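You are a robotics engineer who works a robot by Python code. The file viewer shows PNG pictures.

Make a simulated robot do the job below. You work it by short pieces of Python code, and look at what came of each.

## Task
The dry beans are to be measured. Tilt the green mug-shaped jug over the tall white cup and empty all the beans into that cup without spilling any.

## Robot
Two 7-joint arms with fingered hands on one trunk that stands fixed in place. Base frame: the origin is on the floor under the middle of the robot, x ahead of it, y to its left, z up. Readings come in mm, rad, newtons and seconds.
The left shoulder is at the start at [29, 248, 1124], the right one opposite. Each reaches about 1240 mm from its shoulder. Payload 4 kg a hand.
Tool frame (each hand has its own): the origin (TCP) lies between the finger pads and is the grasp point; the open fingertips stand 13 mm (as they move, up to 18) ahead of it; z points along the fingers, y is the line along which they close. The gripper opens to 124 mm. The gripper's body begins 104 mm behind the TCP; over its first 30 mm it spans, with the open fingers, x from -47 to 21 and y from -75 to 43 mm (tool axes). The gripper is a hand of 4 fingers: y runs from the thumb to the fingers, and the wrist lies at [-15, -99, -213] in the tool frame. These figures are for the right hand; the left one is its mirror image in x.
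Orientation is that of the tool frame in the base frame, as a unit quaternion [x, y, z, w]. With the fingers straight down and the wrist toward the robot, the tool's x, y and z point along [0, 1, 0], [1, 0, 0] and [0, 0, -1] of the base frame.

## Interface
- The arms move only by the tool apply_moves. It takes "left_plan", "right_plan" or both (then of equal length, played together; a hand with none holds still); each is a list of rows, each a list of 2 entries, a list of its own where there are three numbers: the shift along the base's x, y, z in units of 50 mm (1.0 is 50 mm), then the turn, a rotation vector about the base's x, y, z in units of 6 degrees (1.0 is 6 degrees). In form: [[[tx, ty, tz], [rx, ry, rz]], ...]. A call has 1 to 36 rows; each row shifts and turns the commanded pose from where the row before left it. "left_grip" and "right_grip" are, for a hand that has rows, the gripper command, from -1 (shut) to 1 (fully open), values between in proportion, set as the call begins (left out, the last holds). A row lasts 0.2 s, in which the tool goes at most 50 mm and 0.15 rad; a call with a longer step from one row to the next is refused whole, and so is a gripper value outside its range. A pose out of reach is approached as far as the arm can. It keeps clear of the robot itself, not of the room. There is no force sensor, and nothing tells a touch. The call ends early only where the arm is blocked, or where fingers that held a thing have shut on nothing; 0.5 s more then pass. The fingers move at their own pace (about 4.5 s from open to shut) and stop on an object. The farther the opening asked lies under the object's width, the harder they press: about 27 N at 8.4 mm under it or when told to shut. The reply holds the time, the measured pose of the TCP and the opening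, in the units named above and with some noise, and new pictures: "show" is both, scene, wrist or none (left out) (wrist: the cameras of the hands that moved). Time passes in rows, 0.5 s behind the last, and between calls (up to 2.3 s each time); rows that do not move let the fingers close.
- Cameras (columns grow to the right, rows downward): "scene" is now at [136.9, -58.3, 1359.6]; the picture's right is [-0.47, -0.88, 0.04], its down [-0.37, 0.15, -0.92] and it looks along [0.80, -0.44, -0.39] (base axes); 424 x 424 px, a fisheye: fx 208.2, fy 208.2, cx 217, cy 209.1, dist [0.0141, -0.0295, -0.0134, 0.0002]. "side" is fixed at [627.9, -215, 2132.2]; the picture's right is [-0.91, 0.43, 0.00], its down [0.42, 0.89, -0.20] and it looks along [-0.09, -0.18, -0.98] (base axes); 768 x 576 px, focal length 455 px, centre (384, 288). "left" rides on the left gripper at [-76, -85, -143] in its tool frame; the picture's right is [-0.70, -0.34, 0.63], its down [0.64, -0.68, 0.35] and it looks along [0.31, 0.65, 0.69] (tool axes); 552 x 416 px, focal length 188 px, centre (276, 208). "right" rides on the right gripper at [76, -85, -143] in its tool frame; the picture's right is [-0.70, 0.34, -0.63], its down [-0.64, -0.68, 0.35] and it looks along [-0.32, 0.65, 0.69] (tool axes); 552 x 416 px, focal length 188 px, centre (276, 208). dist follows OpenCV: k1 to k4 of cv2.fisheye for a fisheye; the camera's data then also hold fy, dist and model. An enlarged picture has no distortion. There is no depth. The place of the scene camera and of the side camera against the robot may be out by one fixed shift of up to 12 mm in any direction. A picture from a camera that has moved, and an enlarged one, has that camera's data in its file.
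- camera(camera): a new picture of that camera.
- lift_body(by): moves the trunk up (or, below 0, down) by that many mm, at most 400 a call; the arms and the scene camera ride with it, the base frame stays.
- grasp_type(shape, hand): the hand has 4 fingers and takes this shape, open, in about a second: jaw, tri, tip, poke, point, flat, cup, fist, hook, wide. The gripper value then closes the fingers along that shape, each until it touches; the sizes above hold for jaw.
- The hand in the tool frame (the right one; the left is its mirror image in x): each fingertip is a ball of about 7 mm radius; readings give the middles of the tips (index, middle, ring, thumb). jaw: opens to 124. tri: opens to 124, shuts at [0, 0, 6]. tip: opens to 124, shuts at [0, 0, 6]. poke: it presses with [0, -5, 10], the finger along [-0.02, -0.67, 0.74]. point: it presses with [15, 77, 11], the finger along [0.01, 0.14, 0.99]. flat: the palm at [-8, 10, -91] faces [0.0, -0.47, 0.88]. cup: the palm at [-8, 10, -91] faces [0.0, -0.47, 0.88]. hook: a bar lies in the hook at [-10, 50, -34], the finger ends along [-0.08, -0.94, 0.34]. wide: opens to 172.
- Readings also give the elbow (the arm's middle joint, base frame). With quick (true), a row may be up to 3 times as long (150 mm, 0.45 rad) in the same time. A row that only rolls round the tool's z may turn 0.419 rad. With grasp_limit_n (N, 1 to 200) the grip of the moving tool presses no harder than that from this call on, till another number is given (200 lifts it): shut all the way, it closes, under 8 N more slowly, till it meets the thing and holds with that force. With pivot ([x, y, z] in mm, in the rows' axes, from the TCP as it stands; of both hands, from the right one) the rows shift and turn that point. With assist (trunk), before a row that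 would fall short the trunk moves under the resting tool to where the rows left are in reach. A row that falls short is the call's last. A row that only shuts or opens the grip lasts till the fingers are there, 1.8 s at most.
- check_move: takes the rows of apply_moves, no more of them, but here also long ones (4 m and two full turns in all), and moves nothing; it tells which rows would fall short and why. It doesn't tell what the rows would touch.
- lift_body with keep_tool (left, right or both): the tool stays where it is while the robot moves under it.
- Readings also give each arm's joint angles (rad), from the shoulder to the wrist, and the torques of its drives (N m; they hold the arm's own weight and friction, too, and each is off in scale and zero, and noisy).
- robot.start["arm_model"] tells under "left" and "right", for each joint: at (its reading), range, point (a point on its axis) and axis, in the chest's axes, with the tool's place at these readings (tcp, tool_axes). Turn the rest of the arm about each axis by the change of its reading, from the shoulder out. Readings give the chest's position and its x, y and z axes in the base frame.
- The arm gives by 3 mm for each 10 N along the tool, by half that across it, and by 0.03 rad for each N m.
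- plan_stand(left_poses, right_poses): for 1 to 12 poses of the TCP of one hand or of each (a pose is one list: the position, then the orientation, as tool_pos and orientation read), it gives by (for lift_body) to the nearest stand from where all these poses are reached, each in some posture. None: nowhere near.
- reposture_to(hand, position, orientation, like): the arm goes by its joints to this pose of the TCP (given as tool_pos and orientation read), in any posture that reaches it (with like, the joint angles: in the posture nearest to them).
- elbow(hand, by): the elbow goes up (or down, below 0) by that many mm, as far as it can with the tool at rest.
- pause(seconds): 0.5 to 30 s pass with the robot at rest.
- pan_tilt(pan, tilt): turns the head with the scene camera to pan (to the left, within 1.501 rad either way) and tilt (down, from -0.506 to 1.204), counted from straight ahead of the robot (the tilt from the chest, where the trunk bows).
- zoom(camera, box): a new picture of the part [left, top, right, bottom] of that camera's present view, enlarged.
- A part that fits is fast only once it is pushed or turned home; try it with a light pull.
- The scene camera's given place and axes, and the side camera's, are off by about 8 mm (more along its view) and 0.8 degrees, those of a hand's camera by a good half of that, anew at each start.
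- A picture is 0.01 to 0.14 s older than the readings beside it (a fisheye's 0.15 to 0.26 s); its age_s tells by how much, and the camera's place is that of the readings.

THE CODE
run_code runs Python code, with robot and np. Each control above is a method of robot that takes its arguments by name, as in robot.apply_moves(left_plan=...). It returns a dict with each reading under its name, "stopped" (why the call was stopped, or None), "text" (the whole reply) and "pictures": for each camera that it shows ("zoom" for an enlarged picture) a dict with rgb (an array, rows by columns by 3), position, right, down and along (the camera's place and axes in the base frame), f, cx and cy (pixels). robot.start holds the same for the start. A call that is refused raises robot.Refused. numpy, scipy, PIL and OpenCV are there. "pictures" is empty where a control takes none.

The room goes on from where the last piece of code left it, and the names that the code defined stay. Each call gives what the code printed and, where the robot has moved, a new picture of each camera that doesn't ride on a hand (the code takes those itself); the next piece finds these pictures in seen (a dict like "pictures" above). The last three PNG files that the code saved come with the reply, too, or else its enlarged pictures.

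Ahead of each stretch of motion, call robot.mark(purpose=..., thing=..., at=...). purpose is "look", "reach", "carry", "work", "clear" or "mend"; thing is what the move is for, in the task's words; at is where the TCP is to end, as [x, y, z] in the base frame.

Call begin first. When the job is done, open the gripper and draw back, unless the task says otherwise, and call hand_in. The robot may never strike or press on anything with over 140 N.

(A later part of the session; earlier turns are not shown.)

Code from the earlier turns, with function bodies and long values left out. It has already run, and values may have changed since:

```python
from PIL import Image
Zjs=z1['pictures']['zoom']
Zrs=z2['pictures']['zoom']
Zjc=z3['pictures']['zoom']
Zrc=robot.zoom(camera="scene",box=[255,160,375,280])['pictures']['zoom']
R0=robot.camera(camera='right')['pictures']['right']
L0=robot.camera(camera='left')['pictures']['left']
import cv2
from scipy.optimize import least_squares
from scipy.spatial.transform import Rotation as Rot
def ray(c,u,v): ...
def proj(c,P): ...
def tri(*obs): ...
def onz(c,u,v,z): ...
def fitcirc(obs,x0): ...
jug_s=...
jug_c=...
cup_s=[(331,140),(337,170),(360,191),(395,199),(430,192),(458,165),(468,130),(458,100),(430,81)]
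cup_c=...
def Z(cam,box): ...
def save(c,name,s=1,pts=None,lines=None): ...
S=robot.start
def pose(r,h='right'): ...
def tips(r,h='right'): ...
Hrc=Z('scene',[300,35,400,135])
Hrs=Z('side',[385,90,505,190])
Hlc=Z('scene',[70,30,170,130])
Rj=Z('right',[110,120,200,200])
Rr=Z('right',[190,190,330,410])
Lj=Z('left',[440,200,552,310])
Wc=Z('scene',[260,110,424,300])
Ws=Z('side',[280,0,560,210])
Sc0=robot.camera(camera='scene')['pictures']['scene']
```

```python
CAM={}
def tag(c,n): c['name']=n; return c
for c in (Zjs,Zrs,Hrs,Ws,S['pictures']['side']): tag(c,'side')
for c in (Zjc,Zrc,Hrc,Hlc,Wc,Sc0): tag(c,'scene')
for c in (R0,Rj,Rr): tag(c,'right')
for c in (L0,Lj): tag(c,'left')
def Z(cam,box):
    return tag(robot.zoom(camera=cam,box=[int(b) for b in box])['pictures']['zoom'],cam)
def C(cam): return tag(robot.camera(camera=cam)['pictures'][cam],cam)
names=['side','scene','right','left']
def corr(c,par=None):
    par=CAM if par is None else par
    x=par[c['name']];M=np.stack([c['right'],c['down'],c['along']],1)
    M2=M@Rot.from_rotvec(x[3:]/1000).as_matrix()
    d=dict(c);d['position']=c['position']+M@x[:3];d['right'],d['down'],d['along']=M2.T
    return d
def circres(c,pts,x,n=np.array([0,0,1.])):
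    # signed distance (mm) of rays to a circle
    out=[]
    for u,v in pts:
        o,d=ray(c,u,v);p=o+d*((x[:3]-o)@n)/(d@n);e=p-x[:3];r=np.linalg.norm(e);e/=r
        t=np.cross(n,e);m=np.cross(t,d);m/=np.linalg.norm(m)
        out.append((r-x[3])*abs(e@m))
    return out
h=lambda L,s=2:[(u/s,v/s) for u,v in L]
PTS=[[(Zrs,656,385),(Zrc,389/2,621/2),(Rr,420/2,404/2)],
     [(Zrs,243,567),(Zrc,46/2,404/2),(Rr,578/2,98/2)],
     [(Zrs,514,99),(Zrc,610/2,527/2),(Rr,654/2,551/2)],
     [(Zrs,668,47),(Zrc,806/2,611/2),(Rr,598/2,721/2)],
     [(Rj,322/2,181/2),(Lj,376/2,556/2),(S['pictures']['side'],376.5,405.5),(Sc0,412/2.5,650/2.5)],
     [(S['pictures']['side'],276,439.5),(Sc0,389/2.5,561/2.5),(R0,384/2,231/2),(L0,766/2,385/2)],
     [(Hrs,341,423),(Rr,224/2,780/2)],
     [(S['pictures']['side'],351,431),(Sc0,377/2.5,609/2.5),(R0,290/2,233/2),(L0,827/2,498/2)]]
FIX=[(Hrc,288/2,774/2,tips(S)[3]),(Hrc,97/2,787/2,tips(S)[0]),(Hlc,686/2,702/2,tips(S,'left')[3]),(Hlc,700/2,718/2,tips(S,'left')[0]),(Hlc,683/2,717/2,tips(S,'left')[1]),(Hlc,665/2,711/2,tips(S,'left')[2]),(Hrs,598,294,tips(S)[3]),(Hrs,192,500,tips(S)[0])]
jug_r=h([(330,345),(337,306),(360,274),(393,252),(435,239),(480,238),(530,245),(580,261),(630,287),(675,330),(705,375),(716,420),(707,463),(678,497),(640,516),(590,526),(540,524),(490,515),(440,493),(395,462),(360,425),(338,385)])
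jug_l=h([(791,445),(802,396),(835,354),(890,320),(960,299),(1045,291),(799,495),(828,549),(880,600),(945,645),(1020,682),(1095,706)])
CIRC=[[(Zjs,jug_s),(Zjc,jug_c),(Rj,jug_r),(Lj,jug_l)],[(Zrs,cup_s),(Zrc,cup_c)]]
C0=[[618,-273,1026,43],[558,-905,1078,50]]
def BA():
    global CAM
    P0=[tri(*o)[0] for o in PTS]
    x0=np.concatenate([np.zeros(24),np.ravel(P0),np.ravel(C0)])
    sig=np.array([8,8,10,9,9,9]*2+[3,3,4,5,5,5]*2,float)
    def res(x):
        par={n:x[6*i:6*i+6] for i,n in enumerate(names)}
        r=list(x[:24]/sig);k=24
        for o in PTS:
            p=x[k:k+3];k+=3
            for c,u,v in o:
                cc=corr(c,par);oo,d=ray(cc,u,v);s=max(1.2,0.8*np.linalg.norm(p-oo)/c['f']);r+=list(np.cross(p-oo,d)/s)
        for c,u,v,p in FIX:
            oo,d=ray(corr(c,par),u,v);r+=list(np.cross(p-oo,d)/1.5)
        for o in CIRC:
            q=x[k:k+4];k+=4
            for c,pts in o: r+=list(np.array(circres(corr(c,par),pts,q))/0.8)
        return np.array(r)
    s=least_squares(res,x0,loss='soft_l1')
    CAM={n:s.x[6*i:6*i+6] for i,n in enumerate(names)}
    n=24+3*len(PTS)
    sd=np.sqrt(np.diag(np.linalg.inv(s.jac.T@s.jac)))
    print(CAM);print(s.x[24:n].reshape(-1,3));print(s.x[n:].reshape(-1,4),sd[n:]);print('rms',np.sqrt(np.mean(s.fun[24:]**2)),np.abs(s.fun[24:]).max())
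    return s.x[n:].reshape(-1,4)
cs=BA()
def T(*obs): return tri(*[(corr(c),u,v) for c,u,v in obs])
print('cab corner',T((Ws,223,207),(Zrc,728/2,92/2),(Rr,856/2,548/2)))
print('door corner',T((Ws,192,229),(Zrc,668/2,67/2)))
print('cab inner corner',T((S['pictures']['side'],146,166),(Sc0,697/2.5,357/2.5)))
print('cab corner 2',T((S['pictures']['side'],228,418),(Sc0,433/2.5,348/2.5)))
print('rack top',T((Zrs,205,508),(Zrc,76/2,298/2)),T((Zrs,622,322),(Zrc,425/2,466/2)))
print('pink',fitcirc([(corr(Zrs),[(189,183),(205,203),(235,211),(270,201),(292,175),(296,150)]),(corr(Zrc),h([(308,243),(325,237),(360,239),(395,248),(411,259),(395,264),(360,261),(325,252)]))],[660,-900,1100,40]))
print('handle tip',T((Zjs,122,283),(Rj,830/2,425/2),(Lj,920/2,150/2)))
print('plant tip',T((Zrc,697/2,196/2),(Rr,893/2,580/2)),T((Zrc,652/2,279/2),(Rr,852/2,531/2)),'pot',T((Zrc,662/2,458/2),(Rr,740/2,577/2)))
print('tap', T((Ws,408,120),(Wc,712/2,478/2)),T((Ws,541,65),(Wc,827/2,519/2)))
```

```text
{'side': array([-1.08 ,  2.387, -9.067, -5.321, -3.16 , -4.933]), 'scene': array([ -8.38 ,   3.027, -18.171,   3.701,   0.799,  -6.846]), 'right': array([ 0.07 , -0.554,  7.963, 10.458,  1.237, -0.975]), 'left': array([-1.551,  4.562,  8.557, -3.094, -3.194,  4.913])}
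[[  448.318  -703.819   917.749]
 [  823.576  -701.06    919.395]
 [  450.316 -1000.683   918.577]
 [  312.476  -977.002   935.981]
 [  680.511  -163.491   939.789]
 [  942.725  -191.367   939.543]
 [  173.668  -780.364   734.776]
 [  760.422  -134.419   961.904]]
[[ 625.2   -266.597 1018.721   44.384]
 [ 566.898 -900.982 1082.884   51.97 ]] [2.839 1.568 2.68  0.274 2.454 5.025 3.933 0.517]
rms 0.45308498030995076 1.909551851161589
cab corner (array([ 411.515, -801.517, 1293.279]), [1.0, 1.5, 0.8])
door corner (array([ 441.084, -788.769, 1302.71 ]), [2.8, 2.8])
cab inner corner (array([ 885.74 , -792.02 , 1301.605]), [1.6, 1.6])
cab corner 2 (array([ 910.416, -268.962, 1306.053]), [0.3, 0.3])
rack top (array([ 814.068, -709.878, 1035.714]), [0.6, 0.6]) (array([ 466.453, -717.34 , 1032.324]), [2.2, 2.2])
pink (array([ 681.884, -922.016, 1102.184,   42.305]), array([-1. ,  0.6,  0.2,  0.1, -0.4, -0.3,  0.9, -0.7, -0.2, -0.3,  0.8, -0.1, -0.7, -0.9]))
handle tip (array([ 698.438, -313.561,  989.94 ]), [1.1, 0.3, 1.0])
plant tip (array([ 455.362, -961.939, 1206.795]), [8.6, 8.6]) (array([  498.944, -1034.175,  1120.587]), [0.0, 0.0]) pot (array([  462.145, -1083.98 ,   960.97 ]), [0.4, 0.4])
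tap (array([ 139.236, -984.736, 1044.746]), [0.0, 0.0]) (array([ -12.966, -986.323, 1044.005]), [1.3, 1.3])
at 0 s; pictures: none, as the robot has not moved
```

```python
print('bean',T((Zjs,296,310),(Lj,947/2,388/2)))
AM=S['arm_model']['right']
def fk(q,r=S):
    Rm=np.eye(3);t=np.zeros(3);pts=[];axs=[]
    for i in range(7):
        p=np.array(AM['point'][i]);a=np.array(AM['axis'][i]);a=a/np.linalg.norm(a)
        pts.append(Rm@p+t);axs.append(Rm@a)
        Ri=Rot.from_rotvec(a*(q[i]-AM['at'][i])).as_matrix()
        t=t+Rm@(p-Ri@p);Rm=Rm@Ri
    Cx=np.array(r['chest axes']).T;c0=np.array(r['chest position'])
    return c0+Cx@(Rm@np.array(AM['tcp'])+t),Rot.from_matrix(Cx@Rm@np.array(AM['tool_axes']).T),c0+np.array(pts)@Cx.T,np.array(axs)@Cx.T
def ik(q,p,R,r=S):
    q=np.array(q,float)
    for _ in range(30):
        pp,RR,pts,axs=fk(q,r)
        e=np.concatenate([(p-pp)/300,(R*RR.inv()).as_rotvec()])
        if np.linalg.norm(e)<1e-4:break
        J=np.concatenate([np.cross(axs,pp-pts).T/300,axs.T])
        q+=J.T@np.linalg.solve(J@J.T+1e-4*np.eye(6),e)
    return q
def Rgrasp(al,be):
    al,be=np.radians([al,be])
    z=np.array([np.cos(al)*np.cos(be),np.sin(al)*np.cos(be),-np.sin(be)]);y=np.array([np.sin(al),-np.cos(al),0])
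    return Rot.from_matrix(np.stack([np.cross(y,z),y,z],1))
def lerp(a,b,s): return a[0]+(b[0]-a[0])*s,Rot.from_rotvec((b[1]*a[1].inv()).as_rotvec()*s)*a[1]
def rows(path):
    return [[((b[0]-a[0])/50).tolist(),((b[1]*a[1].inv()).as_rotvec()/np.radians(6)).tolist()] for a,b in zip(path[:-1],path[1:])]
def sim(q,path,every=4,r=S):
    for i,(p,R) in enumerate(path):
        q=ik(q,p,R,r)
        if i%every==0 or i==len(path)-1:
            pts=fk(q,r)[2];print(i,p.round(),q.round(2),'elb',pts[3].round(),'wr',pts[5].round())
    return q
Rz=lambda d:Rot.from_euler('z',d,degrees=True)
Rg=Rgrasp(3,15);pg=np.array([628,-266.5,968.]);rim=np.array([625.2,-266.6,1018.7])
ppre=pg-Rg.apply([0,0,100])+[0,0,10]
a=pose(S);path1=[lerp(a,(ppre,Rg),s) for s in np.linspace(0,1,17)]
q=sim(S['right_joint angles'],path1);q=sim(q,[(pg,Rg)])
cup=np.array([567,-901,1083.])
def pourpose(psi,th,back,up,d0=57):
    u=lambda d:np.array([np.cos(np.radians(d)),np.sin(np.radians(d)),0])
    lipT=Rg.inv().apply(rim+44.4*u(d0)-pg)
    R=Rot.from_rotvec(u(psi+90)*np.radians(th))*Rz(psi-d0)*Rg
    return cup-back*u(psi)+[0,0,up]-R.apply(lipT),R
for psi in (-20,0,15):
    print('psi',psi)
    b=pourpose(psi,30,50,90)
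    q2=sim(q,[lerp((pg,Rg),b,s) for s in np.linspace(0,1,17)],8)
    q2=sim(q2,[pourpose(psi,t,22,15) for t in np.arange(40,131,10)],3)
c=robot.check_move(right_plan=rows(path1+[(pg,Rg)]));print(c)
```

```text
bean (array([ 655.372, -285.879,  946.386]), [0.1, 0.1])
0 [ 376. -510. 1417.] [ 0.62  2.    0.35  1.93  2.05 -1.6   0.47] elb [ -56. -714. 1340.] wr [ 277. -525. 1631.]
4 [ 415. -450. 1314.] [ 0.91  1.76  0.09  2.27  1.7  -1.49  1.12] elb [ -19. -758. 1219.] wr [ 261. -476. 1490.]
8 [ 454. -391. 1211.] [ 1.18  1.74 -0.4   2.58  1.22 -1.35  1.85] elb [ -20. -763. 1188.] wr [ 256. -399. 1339.]
12 [ 493. -331. 1107.] [ 0.99  1.33 -0.6   2.78  0.5  -1.84  2.44] elb [ 159. -748. 1059.] wr [ 273. -298. 1186.]
16 [ 532. -272. 1004.] [ 0.86  0.9  -1.    2.67 -0.33 -2.21  2.69] elb [ 283. -637.  888.] wr [ 317. -184. 1045.]
0 [ 628. -266.  968.] [ 0.85  0.87 -1.    2.46 -0.31 -2.03  2.74] elb [ 291. -625.  878.] wr [ 413. -179. 1009.]
psi -20
0 [ 628. -266.  968.] [ 0.85  0.87 -1.    2.46 -0.31 -2.03  2.74] elb [ 291. -625.  878.] wr [ 413. -179. 1009.]
8 [ 544. -566. 1059.] [ 0.83  1.28 -0.64  2.4   0.11 -2.37  2.65] elb [ 164. -740. 1019.] wr [ 444. -365. 1131.]
16 [ 461. -865. 1150.] [ 0.82  1.58 -0.57  1.91  0.13 -2.4   2.4 ] elb [  64. -768. 1132.] wr [ 523. -645. 1207.]
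0 [ 484. -873. 1087.] [ 0.78  1.5  -0.6   1.83  0.06 -2.39  2.28] elb [  89. -765. 1099.] wr [ 556. -657. 1146.]
3 [ 487. -874. 1121.] [ 0.97  1.42 -0.7   1.74 -0.22 -2.39  1.51] elb [ 124. -759. 1082.] wr [ 587. -668. 1175.]
6 [ 506. -881. 1149.] [ 1.15  1.35 -0.84  1.62 -0.41 -2.29  0.87] elb [ 164. -749. 1076.] wr [ 628. -683. 1184.]
9 [ 535. -892. 1163.] [ 1.26  1.29 -0.96  1.5  -0.47 -2.15  0.36] elb [ 198. -738. 1074.] wr [ 668. -698. 1170.]
psi 0
0 [ 628. -266.  968.] [ 0.85  0.87 -1.    2.46 -0.31 -2.03  2.74] elb [ 291. -625.  878.] wr [ 413. -179. 1009.]
8 [ 541. -585. 1059.] [ 0.75  1.49 -0.63  2.45  0.24 -2.09  2.78] elb [  91. -764. 1092.] wr [ 407. -403. 1125.]
16 [ 455. -903. 1150.] [ 0.72  1.9  -0.68  2.01  0.45 -1.9   2.64] elb [ -35. -747. 1260.] wr [ 438. -675. 1207.]
0 [ 480. -903. 1087.] [ 0.6   1.81 -0.63  1.97  0.37 -1.95  2.53] elb [   6. -758. 1226.] wr [ 473. -675. 1146.]
3 [ 483. -903. 1121.] [ 0.39  1.77 -0.36  1.9   0.26 -2.02  1.9 ] elb [  35. -760. 1221.] wr [ 506. -675. 1175.]
6 [ 503. -903. 1149.] [-0.02  1.82  0.02  1.81  0.21 -2.01  1.37] elb [  79. -752. 1246.] wr [ 550. -675. 1184.]
9 [ 534. -903. 1163.] [-0.25  2.02  0.04  1.72  0.35 -1.91  1.05] elb [ 139. -716. 1326.] wr [ 593. -675. 1170.]
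psi 15
0 [ 628. -266.  968.] [ 0.85  0.87 -1.    2.46 -0.31 -2.03  2.74] elb [ 291. -625.  878.] wr [ 413. -179. 1009.]
8 [ 544. -599. 1059.] [ 0.73  1.65 -0.68  2.46  0.28 -1.84  2.86] elb [  40. -768. 1157.] wr [ 386. -435. 1121.]
16 [ 459. -932. 1150.] [ 0.74  2.06 -0.81  2.02  0.46 -1.48  2.69] elb [ -85. -718. 1317.] wr [ 384. -716. 1207.]
0 [ 483. -926. 1087.] [ 0.62  1.98 -0.78  2.    0.38 -1.56  2.61] elb [ -39. -736. 1294.] wr [ 418. -707. 1146.]
3 [ 486. -925. 1121.] [ 0.41  2.02 -0.57  1.96  0.39 -1.63  2.11] elb [  -5. -726. 1329.] wr [ 450. -699. 1175.]
6 [ 505. -920. 1149.] [ 0.13  2.11 -0.39  1.9   0.41 -1.64  1.69] elb [  52. -702. 1378.] wr [ 492. -687. 1184.]
9 [ 535. -912. 1163.] [-0.11  2.25 -0.31  1.84  0.44 -1.59  1.35] elb [ 128. -658. 1430.] wr [ 533. -676. 1170.]
{'stopped': None, 'text': 'right hand would fall short: row 8, 9, 10, 11, 12, 13, 14, 15, 16, 17 (row 8: joint 4 at its end (1 is at the shoulder); short by 31.0 mm and 0.122 rad; another posture of the arm reaches the last pose; with assist the robot looks for a place from which the rows are in reach)\nright fingertips at the last pose, as now bent (base frame): [[636.0, -334.0, 978.0], [632.0, -334.0, 961.0], [623.0, -336.0, 946.0], [623.0, -197.0, 971.0]]', 'right hand would fall short': 'row 8, 9, 10, 11, 12, 13, 14, 15, 16, 17 (row 8: joint 4 at its end (1 is at the shoulder); short by 31.0 mm and 0.122 rad; another posture of the arm reaches the last pose; with assist the robot looks for a place from which the rows are in reach)', 'right fingertips at the last pose, as now bent (base frame)': [[636.0, -334.0, 978.0], [632.0, -334.0, 961.0], [623.0, -336.0, 946.0], [623.0, -197.0, 971.0]], 'pictures': {}}
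at 0 s; pictures: scene, side
```

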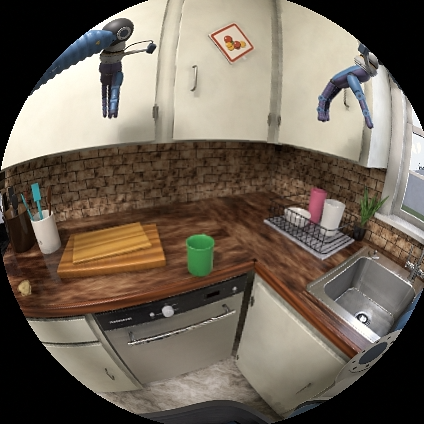

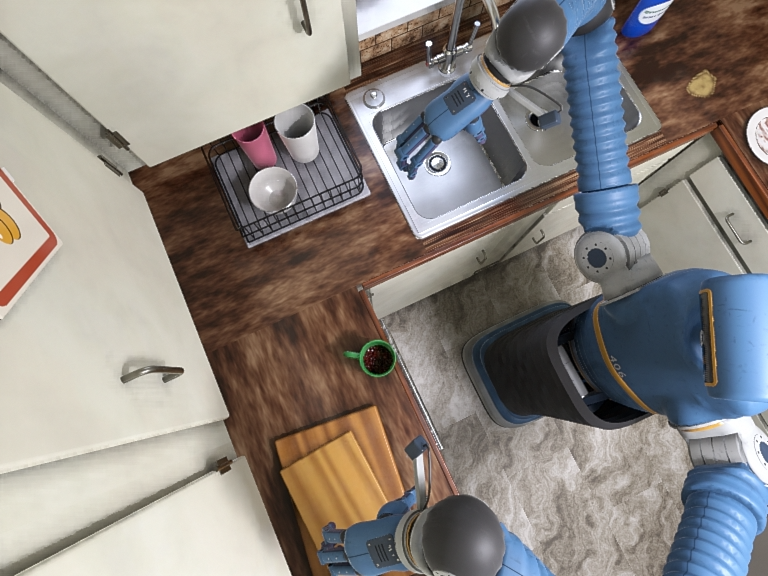

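```python
LIM=np.array(AM['range'])
def Rgr(al,be,inv=False):
    R=Rgrasp(al,be)
    return R*Rz(180) if inv else R
def ik_e(q0,p,R,ez,r=S):
    def res(q):
        pp,RR,pts,_=fk(q,r)
        return np.concatenate([(p-pp)/300,(R*RR.inv()).as_rotvec(),[(pts[3][2]-ez)/1000]])
    s=least_squares(res,q0,method='lm');return s.x,np.linalg.norm(s.fun)
def margin(q): return np.minimum(q-LIM[:,0],LIM[:,1]-q)
for lift in (0,170):
  r=dict(S);r['chest position']=np.array(S['chest position'])+[0,0,lift]
  for inv in (False,True):
    for al,be in ((5,15),(5,30),(-20,25)):
      for ez in (1050,1200,1350,1500):
        q,e=ik_e([0.9,1.4,-0.7,2.3,0.2,-1.7,-0.4 if inv else 2.7],pg,Rgr(al,be,inv),ez,r)
        print(lift,inv,al,be,ez,q.round(2),round(e,3),'m',margin(q).min().round(2),fk(q,r)[2][3].round())
```

```text
0 False 5 15 1050 [ 1.44  0.98 -1.64  2.46 -0.01 -2.04  3.16] 0.0 m -0.16 [ 339. -660. 1050.]
0 False 5 15 1200 [ 1.94  0.87 -2.2   2.46  0.24 -2.    3.54] 0.0 m -0.54 [ 379. -627. 1200.]
0 False 5 15 1350 [ 2.27  0.6  -2.59  2.46  0.48 -1.86  3.93] 0.0 m -0.93 [ 408. -526. 1350.]
0 False 5 15 1500 [ 2.52 -0.11 -3.02  2.46  0.73 -1.39  4.58] 0.01 m -1.58 [ 394. -189. 1491.]
0 False 5 30 1050 [ 1.42  0.98 -1.47  2.45  0.28 -2.06  3.  ] 0.0 m -0.06 [ 342. -658. 1050.]
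0 False 5 30 1200 [ 1.94  0.92 -2.04  2.45  0.51 -1.94  3.33] 0.0 m -0.33 [ 363. -641. 1200.]
0 False 5 30 1350 [ 2.31  0.7  -2.47  2.45  0.68 -1.74  3.64] 0.0 m -0.63 [ 374. -566. 1350.]
0 False 5 30 1500 [ 2.57  0.27 -2.83  2.45  0.81 -1.37  4.02] 0.0 m -1.02 [ 367. -374. 1500.]
0 False -20 25 1050 [ 1.48  0.77 -1.56  2.31  0.41 -2.49  3.35] 0.0 m -0.48 [ 421. -583. 1050.]
0 False -20 25 1200 [ 1.88  0.7  -2.    2.31  0.82 -2.3   3.75] 0.0 m -0.75 [ 440. -559. 1200.]
0 False -20 25 1350 [ 2.22  0.5  -2.39  2.31  1.09 -1.99  4.  ] 0.0 m -1.0 [ 440. -476. 1350.]
0 False -20 25 1500 [ 2.53  0.   -2.79  2.31  1.35 -1.4   4.22] 0.0 m -1.21 [ 390. -236. 1500.]
0 True 5 15 1050 [-2.29  1.75  2.22  2.39  0.57 -0.28 -0.6 ] 0.0 m -1.14 [ 129. -754. 1050.]
0 True 5 15 1200 [ 2.38  1.31 -2.58  2.39 -0.55 -0.28  0.67] 0.0 m -0.02 [ 164. -746. 1200.]
0 True 5 15 1350 [ 2.66  0.98 -3.02  2.39 -1.04 -0.56  1.31] 0.0 m -0.45 [ 218. -678. 1350.]
0 True 5 15 1500 [ 2.64  0.4  -3.31  2.39 -1.12 -1.12  1.71] 0.0 m -0.74 [ 323. -456. 1500.]
0 True 5 30 1050 [ 0.97  1.35 -0.9   2.35  1.18 -0.52 -0.94] 0.0 m 0.16 [ 152. -749. 1050.]
0 True 5 30 1200 [-0.8   1.83  0.73  2.35  0.85 -0.24 -0.47] 0.0 m 0.16 [ 166. -745. 1200.]
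0 True 5 30 1350 [ 2.72  1.02 -2.93  2.35 -0.79 -0.22  1.31] 0.0 m -0.37 [ 197. -686. 1350.]
0 True 5 30 1500 [-0.37  2.58 -0.07  2.35  1.92  0.65 -1.2 ] 0.0 m -0.02 [ 259. -526. 1500.]
0 True -20 25 1050 [ 1.22  1.25 -1.23  2.48  0.33 -0.93 -0.07] 0.0 m 0.03 [ 212. -730. 1050.]
0 True -20 25 1200 [ 2.12  1.2  -2.22  2.48  0.15 -0.85  0.33] 0.0 m 0.03 [ 234. -721. 1200.]
0 True -20 25 1350 [ 2.54  0.93 -2.75  2.48 -0.08 -0.84  0.8 ] 0.0 m -0.18 [ 262. -656. 1350.]
0 True -20 25 1500 [ 2.68  0.47 -3.06  2.48 -0.36 -0.95  1.43] 0.0 m -0.49 [ 303. -483. 1500.]
170 False 5 15 1050 [ 0.84  0.93 -1.37  2.29 -0.43 -1.88  3.09] 0.0 m -0.09 [ 265. -643. 1050.]
170 False 5 15 1200 [ 1.45  0.88 -2.06  2.29 -0.13 -2.    3.51] 0.0 m -0.5 [ 375. -626. 1200.]
170 False 5 15 1350 [ 1.86  0.59 -2.57  2.29  0.23 -1.98  3.99] 0.0 m -0.99 [ 470. -520. 1350.]
170 False 5 15 1500 [ 5.25  3.29 -6.21  2.29  0.72 -1.57  4.74] 0.019 m -3.65 [ 509. -170. 1483.]
170 False 5 30 1050 [ 0.84  0.92 -1.24  2.32 -0.17 -1.93  2.89] 0.0 m 0.08 [ 272. -640. 1050.]
170 False 5 30 1200 [ 1.42  0.92 -1.89  2.32  0.1  -1.94  3.29] 0.0 m -0.29 [ 359. -640. 1200.]
170 False 5 30 1350 [ 1.87  0.71 -2.42  2.32  0.37 -1.85  3.69] 0.0 m -0.69 [ 435. -570. 1350.]
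170 False 5 30 1500 [ 5.29  2.88 -5.98  2.32  0.63 -1.58  4.18] 0.0 m -3.41 [ 491. -373. 1500.]
170 False -20 25 1050 [ 1.01  0.74 -1.41  2.18 -0.08 -2.38  3.2 ] 0.0 m -0.37 [ 357. -572. 1050.]
170 False -20 25 1200 [ 1.47  0.71 -1.93  2.18  0.45 -2.31  3.72] 0.0 m -0.71 [ 437. -559. 1200.]
170 False -20 25 1350 [ 1.84  0.5  -2.37  2.18  0.85 -2.07  4.1 ] 0.0 m -1.1 [ 494. -477. 1350.]
170 False -20 25 1500 [ 2.14  0.04 -2.79  2.18  1.19 -1.57  4.41] 0.0 m -1.41 [ 508. -257. 1500.]
170 True 5 15 1050 [-2.98  2.03  2.68  2.25 -2.38  0.23  1.95] 0.0 m -1.83 [  79. -706. 1050.]
170 True 5 15 1200 [-2.12  1.82  1.65  2.25 -0.85 -0.25  0.6 ] 0.0 m -0.96 [ 161. -743. 1200.]
170 True 5 15 1350 [-1.11  2.02  0.48  2.25 -1.17 -0.61  1.12] 0.0 m 0.04 [ 267. -708. 1350.]
170 True 5 15 1500 [-0.92  2.6  -0.02  2.25 -1.12 -1.19  1.45] 0.0 m -0.03 [ 425. -516. 1500.]
170 True 5 30 1050 [-2.88  2.05  2.7   2.26  1.06 -0.53 -1.24] 0.0 m -1.73 [ 104. -702. 1050.]
170 True 5 30 1200 [ 1.    1.32 -1.33  2.26  0.59 -0.25 -0.59] 0.0 m 0.26 [ 163. -743. 1200.]
170 True 5 30 1350 [-1.08  1.96  0.6   2.26 -0.74 -0.29  0.92] 0.0 m 0.07 [ 242. -720. 1350.]
170 True 5 30 1500 [ 2.33  0.76 -3.03  2.26 -1.11 -0.69  1.53] 0.0 m -0.46 [ 350. -603. 1500.]
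170 True -20 25 1050 [ 0.45  1.08 -0.77  2.36  0.01 -0.8  -0.22] 0.0 m 0.16 [ 148. -693. 1050.]
170 True -20 25 1200 [ 1.24  1.2  -1.68  2.36 -0.22 -0.85  0.29] 0.0 m 0.16 [ 230. -720. 1200.]
170 True -20 25 1350 [ 1.95  1.01 -2.51  2.36 -0.39 -0.96  0.76] 0.0 m 0.05 [ 321. -676. 1350.]
170 True -20 25 1500 [ 2.22  0.55 -2.96  2.36 -0.48 -1.19  1.3 ] 0.0 m -0.4 [ 426. -515. 1500.]
at 0 s; pictures: none, as the robot has not moved
```

```python
Ts=Z('side',[410,0,570,120]);save(Ts,'a.png',1)
Tc=Z('scene',[380,170,424,290]);save(Tc,'b.png',2)
Tr=Z('right',[230,290,400,416]);save(Tr,'c.png',2)
```

```text
at 0 s; pictures: a.png, b.png, c.png
```

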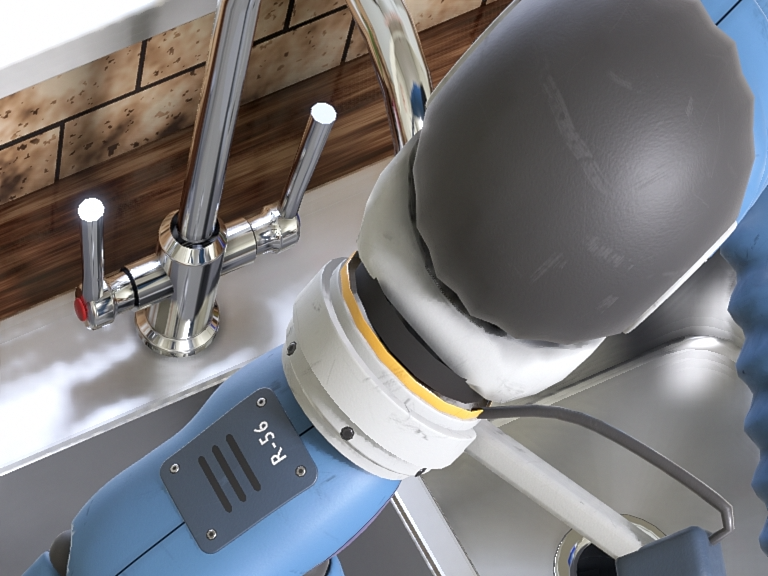

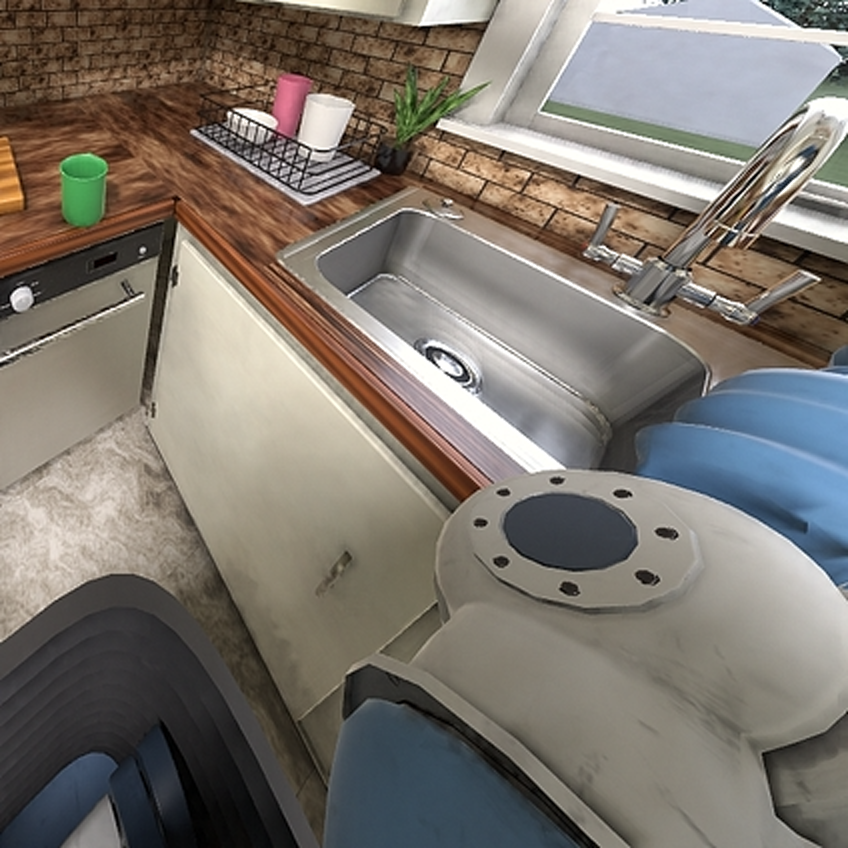

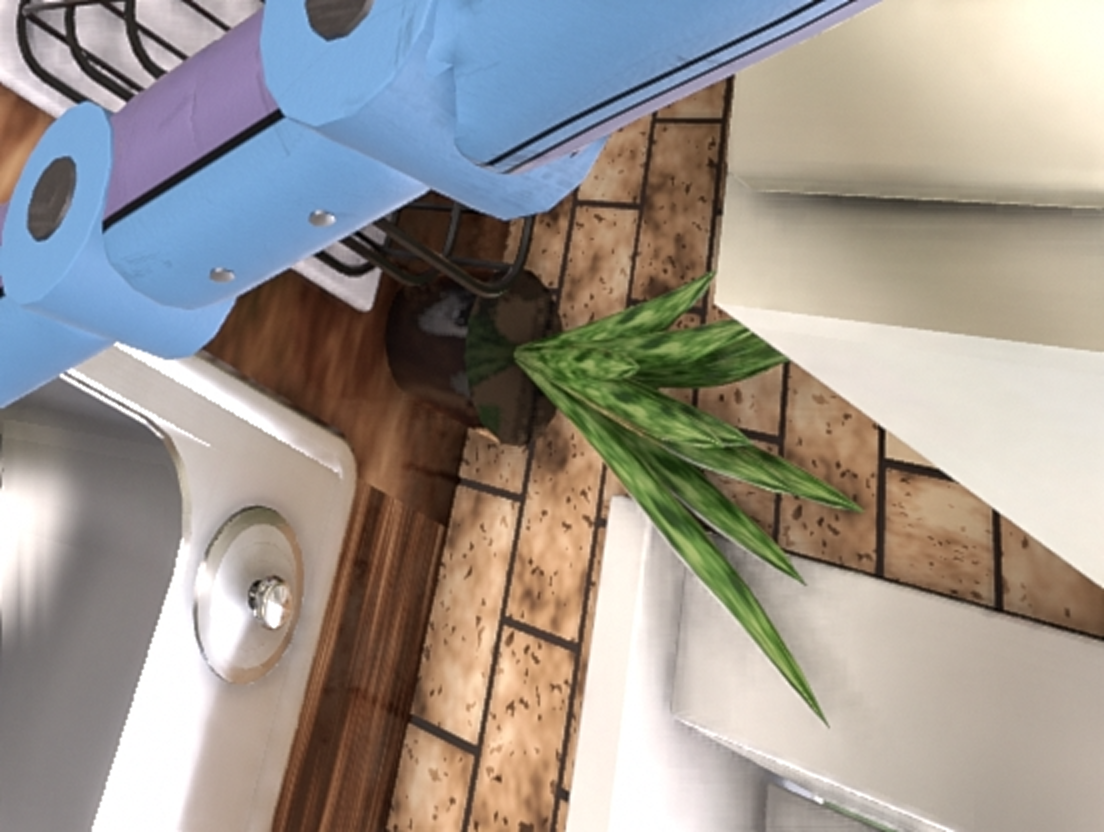

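```python
def onx(c,u,v,x,ax=0):
    o,d=ray(corr(c),u,v);return o+d*(x-o[ax])/d[ax]
for u,v in ((375,0),(400,60),(413,130)): print(onx(Ts,u,v,63))
for y in (-800,-850,-900): print(y,onx(Tc,835/2,100/2,y,1),onx(Tc,730/2,240/2,y,1))
u_=lambda d:np.array([np.cos(np.radians(d)),np.sin(np.radians(d)),0])
def plan(al,be,d0,psi,lift,verbose=True):
    global Rg,pg
    r=dict(S);r['chest position']=np.array(S['chest position'])+[0,0,lift]
    Rg=Rgr(al,be,True);pg=np.array([625.2,-266.6,962.])+3*u_(al)
    a=pose(S);a=(a[0]+[0,0,lift],a[1])
    ppre=pg-30*u_(al)+[0,0,110]
    P=[]
    for s in np.linspace(0,1,19):
        p,R=lerp(a,(ppre,Rg),s);p=p+np.array([110,0,0])*np.sin(np.pi*s);P.append((p,R))
    q=sim(S['right_joint angles'],P,3,r);q=sim(q,[lerp((ppre,Rg),(pg,Rg),s) for s in (.3,.6,1)],9,r)
    b=pourpose(psi,30,50,90,d0)
    q2=sim(q,[lerp((pg,Rg),b,s) for s in np.linspace(0,1,17)],4,r)
    q2=sim(q2,[pourpose(psi,t,22,15,d0) for t in np.arange(40,131,10)],3,r)
    return P
for lift in (0,150):
    print('lift',lift);P=plan(-35,10,-95,-95,lift)
print(robot.plan_stand(right_poses=[list(p)+list(R.as_quat()) for p,R in [(pg,Rg),P[-1],pourpose(-95,60,22,30,-95),pourpose(-95,130,22,15,-95)]]))
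```

```text
[  63.    -879.664 1257.954]
[  63.    -850.587 1250.787]
[  63.    -827.305 1231.266]
-800 [  71.609 -800.    1278.57 ] [  59.98 -800.   1115.79]
-850 [  68.08  -850.    1272.956] [  55.684 -850.    1099.433]
-900 [  64.551 -900.    1267.342] [  51.387 -900.    1083.076]
lift 0
0 [ 376. -510. 1417.] [ 0.62  2.    0.35  1.93  2.05 -1.6   0.47] elb [ -56. -714. 1340.] wr [ 277. -525. 1631.]
3 [ 469. -467. 1360.] [ 0.42  2.06  0.39  2.06  1.86 -1.33  0.42] elb [ -21. -701. 1376.] wr [ 347. -452. 1561.]
6 [ 547. -424. 1302.] [ 0.23  2.14  0.41  2.17  1.61 -1.09  0.44] elb [  22. -677. 1420.] wr [ 400. -386. 1483.]
9 [ 599. -380. 1245.] [ 0.06  2.24  0.42  2.27  1.26 -0.94  0.58] elb [  72. -647. 1456.] wr [ 428. -328. 1398.]
12 [ 623. -337. 1187.] [-0.11  2.31  0.45  2.38  0.84 -0.95  0.76] elb [ 132. -623. 1471.] wr [ 429. -280. 1308.]
15 [ 620. -294. 1130.] [-0.29  2.38  0.47  2.49  0.46 -1.11  0.87] elb [ 203. -596. 1470.] wr [ 407. -242. 1216.]
18 [ 603. -251. 1072.] [-0.49  2.5   0.46  2.58  0.14 -1.34  0.89] elb [ 292. -546. 1461.] wr [ 376. -213. 1124.]
0 [ 610. -256. 1039.] [-0.58  2.5   0.43  2.56  0.06 -1.38  0.91] elb [ 319. -545. 1439.] wr [ 384. -218. 1091.]
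2 [ 628. -268.  962.] [-0.76  2.52  0.39  2.5  -0.1  -1.46  0.96] elb [ 375. -539. 1382.] wr [ 401. -230. 1014.]
0 [ 628. -268.  962.] [-0.76  2.52  0.39  2.5  -0.1  -1.46  0.96] elb [ 375. -539. 1382.] wr [ 401. -230. 1014.]
4 [ 616. -398. 1008.] [-0.36  2.18  0.04  2.51 -0.3  -1.1   0.99] elb [ 193. -673. 1378.] wr [ 388. -367. 1062.]
8 [ 604. -527. 1054.] [ 0.25  2.08 -0.5   2.4  -0.48 -0.69  1.18] elb [  24. -710. 1364.] wr [ 376. -503. 1108.]
12 [ 592. -657. 1100.] [ 0.72  2.07 -0.86  2.21 -0.8  -0.33  1.56] elb [ -83. -719. 1318.] wr [ 363. -640. 1154.]
16 [ 580. -786. 1145.] [ 1.61  1.94 -1.38  1.95 -1.06  0.2   1.76] elb [-126. -745. 1139.] wr [ 350. -776. 1199.]
0 [ 578. -810. 1082.] [ 1.93  1.96 -1.72  1.89 -0.79  0.22  1.54] elb [-126. -743. 1076.] wr [ 348. -810. 1133.]
3 [ 577. -812. 1119.] [ 1.97  1.95 -1.7   1.83 -0.54  0.23  1.81] elb [-120. -744. 1071.] wr [ 345. -834. 1153.]
6 [ 576. -831. 1150.] [ 2.    1.94 -1.71  1.76 -0.29  0.21  2.07] elb [-115. -746. 1068.] wr [ 343. -865. 1159.]
9 [ 573. -864. 1167.] [ 2.02  1.93 -1.74  1.69 -0.04  0.17  2.34] elb [-110. -747. 1065.] wr [ 340. -894. 1148.]
lift 150
0 [ 376. -510. 1567.] [ 0.62  2.    0.35  1.93  2.05 -1.6   0.47] elb [ -56. -714. 1490.] wr [ 277. -525. 1781.]
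3 [ 469. -467. 1485.] [ 0.44  2.02  0.36  2.11  1.82 -1.33  0.44] elb [ -19. -710. 1510.] wr [ 347. -452. 1686.]
6 [ 547. -424. 1402.] [ 0.22  2.1   0.36  2.24  1.51 -1.07  0.52] elb [  28. -690. 1550.] wr [ 400. -386. 1583.]
9 [ 599. -380. 1320.] [-0.02  2.2   0.38  2.35  1.05 -0.95  0.73] elb [  98. -660. 1585.] wr [ 428. -328. 1473.]
12 [ 623. -337. 1237.] [-0.3   2.28  0.42  2.45  0.57 -1.05  0.94] elb [ 192. -633. 1585.] wr [ 429. -280. 1358.]
15 [ 620. -294. 1155.] [-0.59  2.41  0.43  2.51  0.17 -1.3   1.03] elb [ 303. -585. 1562.] wr [ 407. -242. 1241.]
18 [ 603. -251. 1072.] [-0.87  2.59  0.39  2.51 -0.13 -1.6   1.01] elb [ 419. -506. 1503.] wr [ 376. -213. 1124.]
0 [ 610. -256. 1039.] [-0.94  2.61  0.38  2.47 -0.18 -1.62  1.03] elb [ 437. -502. 1476.] wr [ 384. -218. 1091.]
2 [ 628. -268.  962.] [-1.1   2.63  0.35  2.35 -0.27 -1.64  1.07] elb [ 468. -492. 1412.] wr [ 401. -230. 1014.]
0 [ 628. -268.  962.] [-1.1   2.63  0.35  2.35 -0.27 -1.64  1.07] elb [ 468. -492. 1412.] wr [ 401. -230. 1014.]
4 [ 616. -398. 1008.] [-0.82  2.37  0.06  2.4  -0.53 -1.41  1.23] elb [ 346. -610. 1475.] wr [ 388. -367. 1062.]
8 [ 604. -527. 1054.] [-0.4   2.22 -0.35  2.33 -0.79 -1.14  1.51] elb [ 204. -669. 1526.] wr [ 376. -503. 1108.]
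12 [ 592. -657. 1100.] [-0.11  2.24 -0.68  2.18 -1.08 -0.99  1.96] elb [ 118. -669. 1567.] wr [ 363. -640. 1154.]
16 [ 580. -786. 1145.] [ 0.01  2.26 -0.85  1.95 -1.36 -0.96  2.46] elb [  79. -666. 1581.] wr [ 350. -776. 1199.]
0 [ 578. -810. 1082.] [-0.02  2.13 -0.86  1.85 -1.43 -1.    2.61] elb [  82. -704. 1520.] wr [ 348. -810. 1133.]
3 [ 577. -812. 1119.] [ 0.05  2.12 -0.89  1.81 -1.45 -1.05  3.17] elb [  62. -706. 1521.] wr [ 345. -834. 1153.]
6 [ 576. -831. 1150.] [ 0.11  2.09 -0.92  1.74 -1.43 -1.07  3.71] elb [  47. -714. 1507.] wr [ 343. -865. 1159.]
9 [ 573. -864. 1167.] [ 0.15  2.04 -0.95  1.66 -1.39 -1.05  4.22] elb [  38. -725. 1482.] wr [ 340. -894. 1148.]
{'stopped': None, 'text': 'by: None', 'by': None, 'pictures': {}}
at 0 s; pictures: scene, side
```

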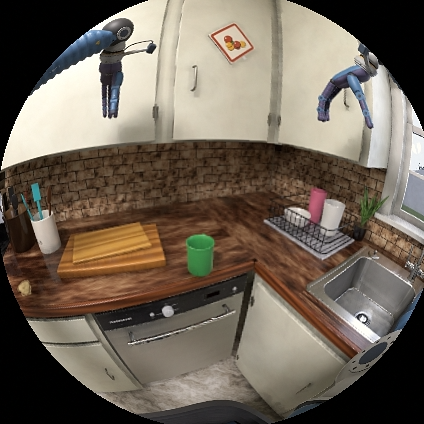

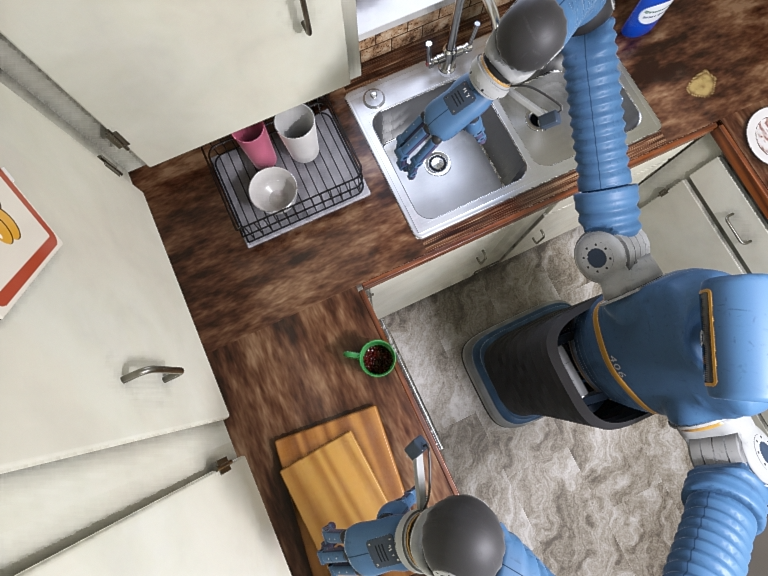

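```python
tapP=np.array([[63,-887+97*np.cos(t),1172+97*np.sin(t)] for t in np.linspace(0,np.pi,15)]+[[63,-790,z] for z in (1110,1130,1150)]+[[63,-984,z] for z in range(950,1170,30)])
def segd(P,a,b):
    t=np.clip((P-a)@(b-a)/((b-a)@(b-a)),0,1);return np.linalg.norm(P-a-t[:,None]*(b-a),axis=1).min()
def sim(q,path,every=4,r=S):
    for i,(p,R) in enumerate(path):
        q=ik(q,p,R,r)
        if (i%every==0 and i>0) or i==len(path)-1:
            pts=fk(q,r)[2];print(i,p.round(),q.round(2),'m%.2f'%margin(q).min(),'elb',pts[3].round(),'wr',pts[5].round(),'tap',round(min(segd(tapP,pts[1],pts[3]),segd(tapP,pts[3],pts[5]))))
    return q
def plan(al,be,d0,psi,lift):
    global Rg,pg
    r=dict(S);r['chest position']=np.array(S['chest position'])+[0,0,lift]
    Rg=Rgr(al,be,True);pg=np.array([625.2,-266.6,962.])+3*u_(al)
    a=pose(S);a=(a[0]+[0,0,lift],a[1])
    ppre=pg-30*u_(al)+[0,0,110]
    P=[]
    for s in np.linspace(0,1,19):
        p,R=lerp(a,(ppre,Rg),s);p=p+np.array([90,0,0])*np.sin(np.pi*s);P.append((p,R))
    q=sim(S['right_joint angles'],P,6,r);q=sim(q,[lerp((ppre,Rg),(pg,Rg),s) for s in (.3,.6,1)],9,r)
    b=pourpose(psi,30,50,90,d0)
    P2=[lerp((pg,Rg),b,s) for s in np.linspace(0,1,17)];P3=[pourpose(psi,t,22,15,d0) for t in np.arange(40,131,10)]
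    q2=sim(q,P2,4,r)
    q2=sim(q2,P3,3,r)
    return P,P2,P3
for al,be,phi,psi,lift in ((0,20,90,-10,0),(0,20,90,-10,180),(0,20,110,-10,180),(0,30,90,-10,100)):
    print(al,be,phi,psi,'lift',lift);P,P2,P3=plan(al,be,al+phi,psi,lift)
    print([robot.plan_stand(right_poses=[list(p)+list(R.as_quat())])['by'] for p,R in [(pg,Rg),P[-1],P2[-1],P3[0],P3[-1]]])
```

```text
0 20 90 -10 lift 0
6 [ 528. -429. 1302.] [ 0.33  1.94  0.4   2.18  1.7  -1.06  0.22] m0.33 elb [  15. -727. 1329.] wr [ 372. -440. 1478.] tap 137
12 [ 602. -348. 1187.] [ 0.04  1.9   0.39  2.36  1.17 -0.61  0.07] m0.15 elb [  72. -735. 1305.] wr [ 409. -391. 1315.] tap 106
18 [ 598. -267. 1072.] [-0.36  1.82  0.47  2.48  0.47 -0.34 -0.04] m0.03 elb [ 121. -748. 1238.] wr [ 403. -366. 1159.] tap 82
2 [ 628. -267.  962.] [-0.92  1.81  0.77  2.41 -0.03 -0.35  0.24] m0.10 elb [ 169. -747. 1180.] wr [ 433. -366. 1049.] tap 115
4 [ 584. -421. 1008.] [-0.36  1.48  0.49  2.49  0.69 -0.8  -0.43] m0.02 elb [  44. -767. 1081.] wr [ 378. -423. 1123.] tap 42
8 [ 540. -575. 1054.] [-0.34  1.32  0.73  2.43  0.8  -1.29 -0.56] m0.08 elb [  10. -758. 1017.] wr [ 368. -484. 1187.] tap 98
12 [ 496. -729. 1100.] [-0.35  1.32  0.86  2.25  0.72 -1.61 -0.61] m0.26 elb [   8. -759. 1023.] wr [ 394. -566. 1236.] tap 81
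16 [ 451. -884. 1146.] [-0.38  1.39  0.91  1.96  0.54 -1.79 -0.67] m0.21 elb [  20. -765. 1057.] wr [ 444. -684. 1271.] tap 45
3 [ 477. -888. 1120.] [-0.49  1.65  0.75  1.72  0.81 -2.01 -0.95] m-0.00 elb [  87. -764. 1164.] wr [ 558. -704. 1243.] tap 36
6 [ 497. -892. 1152.] [-0.58  1.84  0.67  1.53  0.95 -2.18 -1.27] m-0.17 elb [ 152. -743. 1233.] wr [ 633. -717. 1234.] tap 107
9 [ 530. -898. 1168.] [-0.68  2.02  0.53  1.37  0.99 -2.29 -1.67] m-0.29 elb [ 219. -709. 1275.] wr [ 692. -728. 1188.] tap 191
[0.0, 0.0, 0.0, 0.0, 0.0]
0 20 90 -10 lift 180
6 [ 528. -429. 1422.] [ 0.35  1.86  0.32  2.27  1.58 -1.06  0.28] m0.25 elb [  22. -743. 1466.] wr [ 372. -440. 1598.] tap 234
12 [ 602. -348. 1247.] [-0.13  1.81  0.31  2.44  0.74 -0.6   0.29] m0.07 elb [  93. -750. 1427.] wr [ 409. -391. 1375.] tap 195
18 [ 598. -267. 1072.] [-1.    1.82  0.65  2.43 -0.45 -0.42  0.53] m0.08 elb [ 176. -746. 1347.] wr [ 403. -366. 1159.] tap 171
2 [ 628. -267.  962.] [-1.37  1.93  0.8   2.27 -0.84 -0.5   0.81] m-0.22 elb [ 237. -726. 1301.] wr [ 433. -366. 1049.] tap 206
4 [ 584. -421. 1008.] [-0.97  1.64  0.55  2.4  -0.13 -0.66  0.23] m0.11 elb [  91. -765. 1303.] wr [ 378. -423. 1123.] tap 87
8 [ 540. -575. 1054.] [-0.86  1.36  0.71  2.41  0.33 -0.99 -0.22] m0.11 elb [ -23. -762. 1232.] wr [ 368. -484. 1187.] tap 82
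12 [ 496. -729. 1100.] [-0.84  1.3   0.88  2.27  0.46 -1.32 -0.33] m0.24 elb [ -48. -756. 1217.] wr [ 394. -566. 1236.] tap 82
16 [ 451. -884. 1146.] [-0.82  1.34  0.96  2.    0.46 -1.57 -0.38] m0.33 elb [ -30. -761. 1232.] wr [ 444. -684. 1271.] tap 59
3 [ 477. -888. 1120.] [-0.89  1.62  0.84  1.74  0.8  -1.8  -0.72] m0.21 elb [  86. -766. 1312.] wr [ 558. -704. 1243.] tap 92
6 [ 497. -892. 1152.] [-0.95  1.81  0.78  1.54  0.98 -2.01 -1.06] m-0.00 elb [ 168. -748. 1355.] wr [ 633. -717. 1234.] tap 170
9 [ 530. -898. 1168.] [-1.04  1.99  0.67  1.35  1.06 -2.17 -1.44] m-0.16 elb [ 250. -714. 1377.] wr [ 692. -728. 1188.] tap 253
[0.0, 0.0, 0.0, 0.0, 0.0]
0 20 110 -10 lift 180
6 [ 528. -429. 1422.] [ 0.35  1.86  0.32  2.27  1.58 -1.06  0.28] m0.25 elb [  22. -743. 1466.] wr [ 372. -440. 1598.] tap 234
12 [ 602. -348. 1247.] [-0.13  1.81  0.31  2.44  0.74 -0.6   0.29] m0.07 elb [  93. -750. 1427.] wr [ 409. -391. 1375.] tap 195
18 [ 598. -267. 1072.] [-1.    1.82  0.65  2.43 -0.45 -0.42  0.53] m0.08 elb [ 176. -746. 1347.] wr [ 403. -366. 1159.] tap 171
2 [ 628. -267.  962.] [-1.37  1.93  0.8   2.27 -0.84 -0.5   0.81] m-0.22 elb [ 237. -726. 1301.] wr [ 433. -366. 1049.] tap 206
4 [ 584. -421. 1008.] [-1.02  1.7   0.59  2.42 -0.16 -0.81  0.29] m0.09 elb [ 121. -761. 1315.] wr [ 378. -403. 1121.] tap 110
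8 [ 539. -575. 1054.] [-0.87  1.51  0.64  2.41  0.2  -1.21  0.01] m0.10 elb [  37. -768. 1274.] wr [ 383. -448. 1177.] tap 65
12 [ 495. -729. 1100.] [-0.81  1.46  0.74  2.24  0.34 -1.57 -0.08] m0.28 elb [  19. -767. 1262.] wr [ 436. -531. 1214.] tap 66
16 [ 451. -883. 1147.] [-0.79  1.5   0.78  1.89  0.37 -1.82 -0.12] m0.19 elb [  39. -768. 1278.] wr [ 509. -673. 1235.] tap 64
3 [ 477. -888. 1121.] [-0.88  1.75  0.62  1.68  0.67 -1.91 -0.5 ] m0.10 elb [ 141. -755. 1344.] wr [ 586. -687. 1176.] tap 143
6 [ 498. -892. 1153.] [-0.9   1.88  0.55  1.58  0.78 -2.03 -0.92] m-0.02 elb [ 193. -738. 1373.] wr [ 624. -693. 1163.] tap 201
9 [ 531. -897. 1169.] [-0.94  2.01  0.43  1.49  0.84 -2.1  -1.35] m-0.09 elb [ 247. -712. 1396.] wr [ 651. -698. 1134.] tap 262
[0.0, 0.0, 0.0, 0.0, 0.0]
0 30 90 -10 lift 100
6 [ 528. -429. 1369.] [ 0.31  1.91  0.37  2.2   1.72 -1.07  0.21] m0.32 elb [  22. -734. 1411.] wr [ 382. -448. 1553.] tap 192
12 [ 602. -348. 1220.] [-0.04  1.89  0.35  2.36  1.21 -0.58  0.03] m0.15 elb [  85. -738. 1393.] wr [ 426. -399. 1369.] tap 172
18 [ 598. -267. 1072.] [-0.59  1.85  0.51  2.45  0.44 -0.32 -0.  ] m0.07 elb [ 155. -743. 1327.] wr [ 421. -366. 1192.] tap 147
2 [ 628. -267.  962.] [-1.14  1.86  0.84  2.34 -0.   -0.32  0.25] m0.01 elb [ 203. -738. 1258.] wr [ 451. -366. 1082.] tap 159
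4 [ 584. -421. 1008.] [-0.62  1.56  0.52  2.43  0.61 -0.7  -0.25] m0.08 elb [  63. -768. 1215.] wr [ 399. -429. 1154.] tap 32
8 [ 540. -575. 1054.] [-0.55  1.34  0.72  2.39  0.78 -1.19 -0.42] m0.12 elb [  -5. -760. 1132.] wr [ 388. -495. 1216.] tap 64
12 [ 496. -729. 1100.] [-0.54  1.31  0.87  2.22  0.75 -1.53 -0.44] m0.29 elb [ -14. -758. 1124.] wr [ 412. -583. 1264.] tap 60
16 [ 451. -884. 1146.] [-0.55  1.37  0.93  1.93  0.63 -1.74 -0.46] m0.27 elb [   2. -763. 1151.] wr [ 457. -705. 1299.] tap 34
3 [ 477. -888. 1120.] [-0.67  1.68  0.74  1.64  0.95 -1.94 -0.71] m0.07 elb [ 105. -762. 1265.] wr [ 585. -727. 1254.] tap 73
6 [ 497. -892. 1152.] [-0.78  1.89  0.65  1.44  1.1  -2.12 -1.02] m-0.11 elb [ 189. -735. 1320.] wr [ 661. -741. 1228.] tap 171
9 [ 530. -898. 1168.] [-0.9   2.07  0.52  1.26  1.13 -2.26 -1.42] m-0.25 elb [ 268. -696. 1341.] wr [ 714. -750. 1168.] tap 258
[0.0, 0.0, 0.0, 0.0, 0.0]
at 0 s; pictures: scene, side
```

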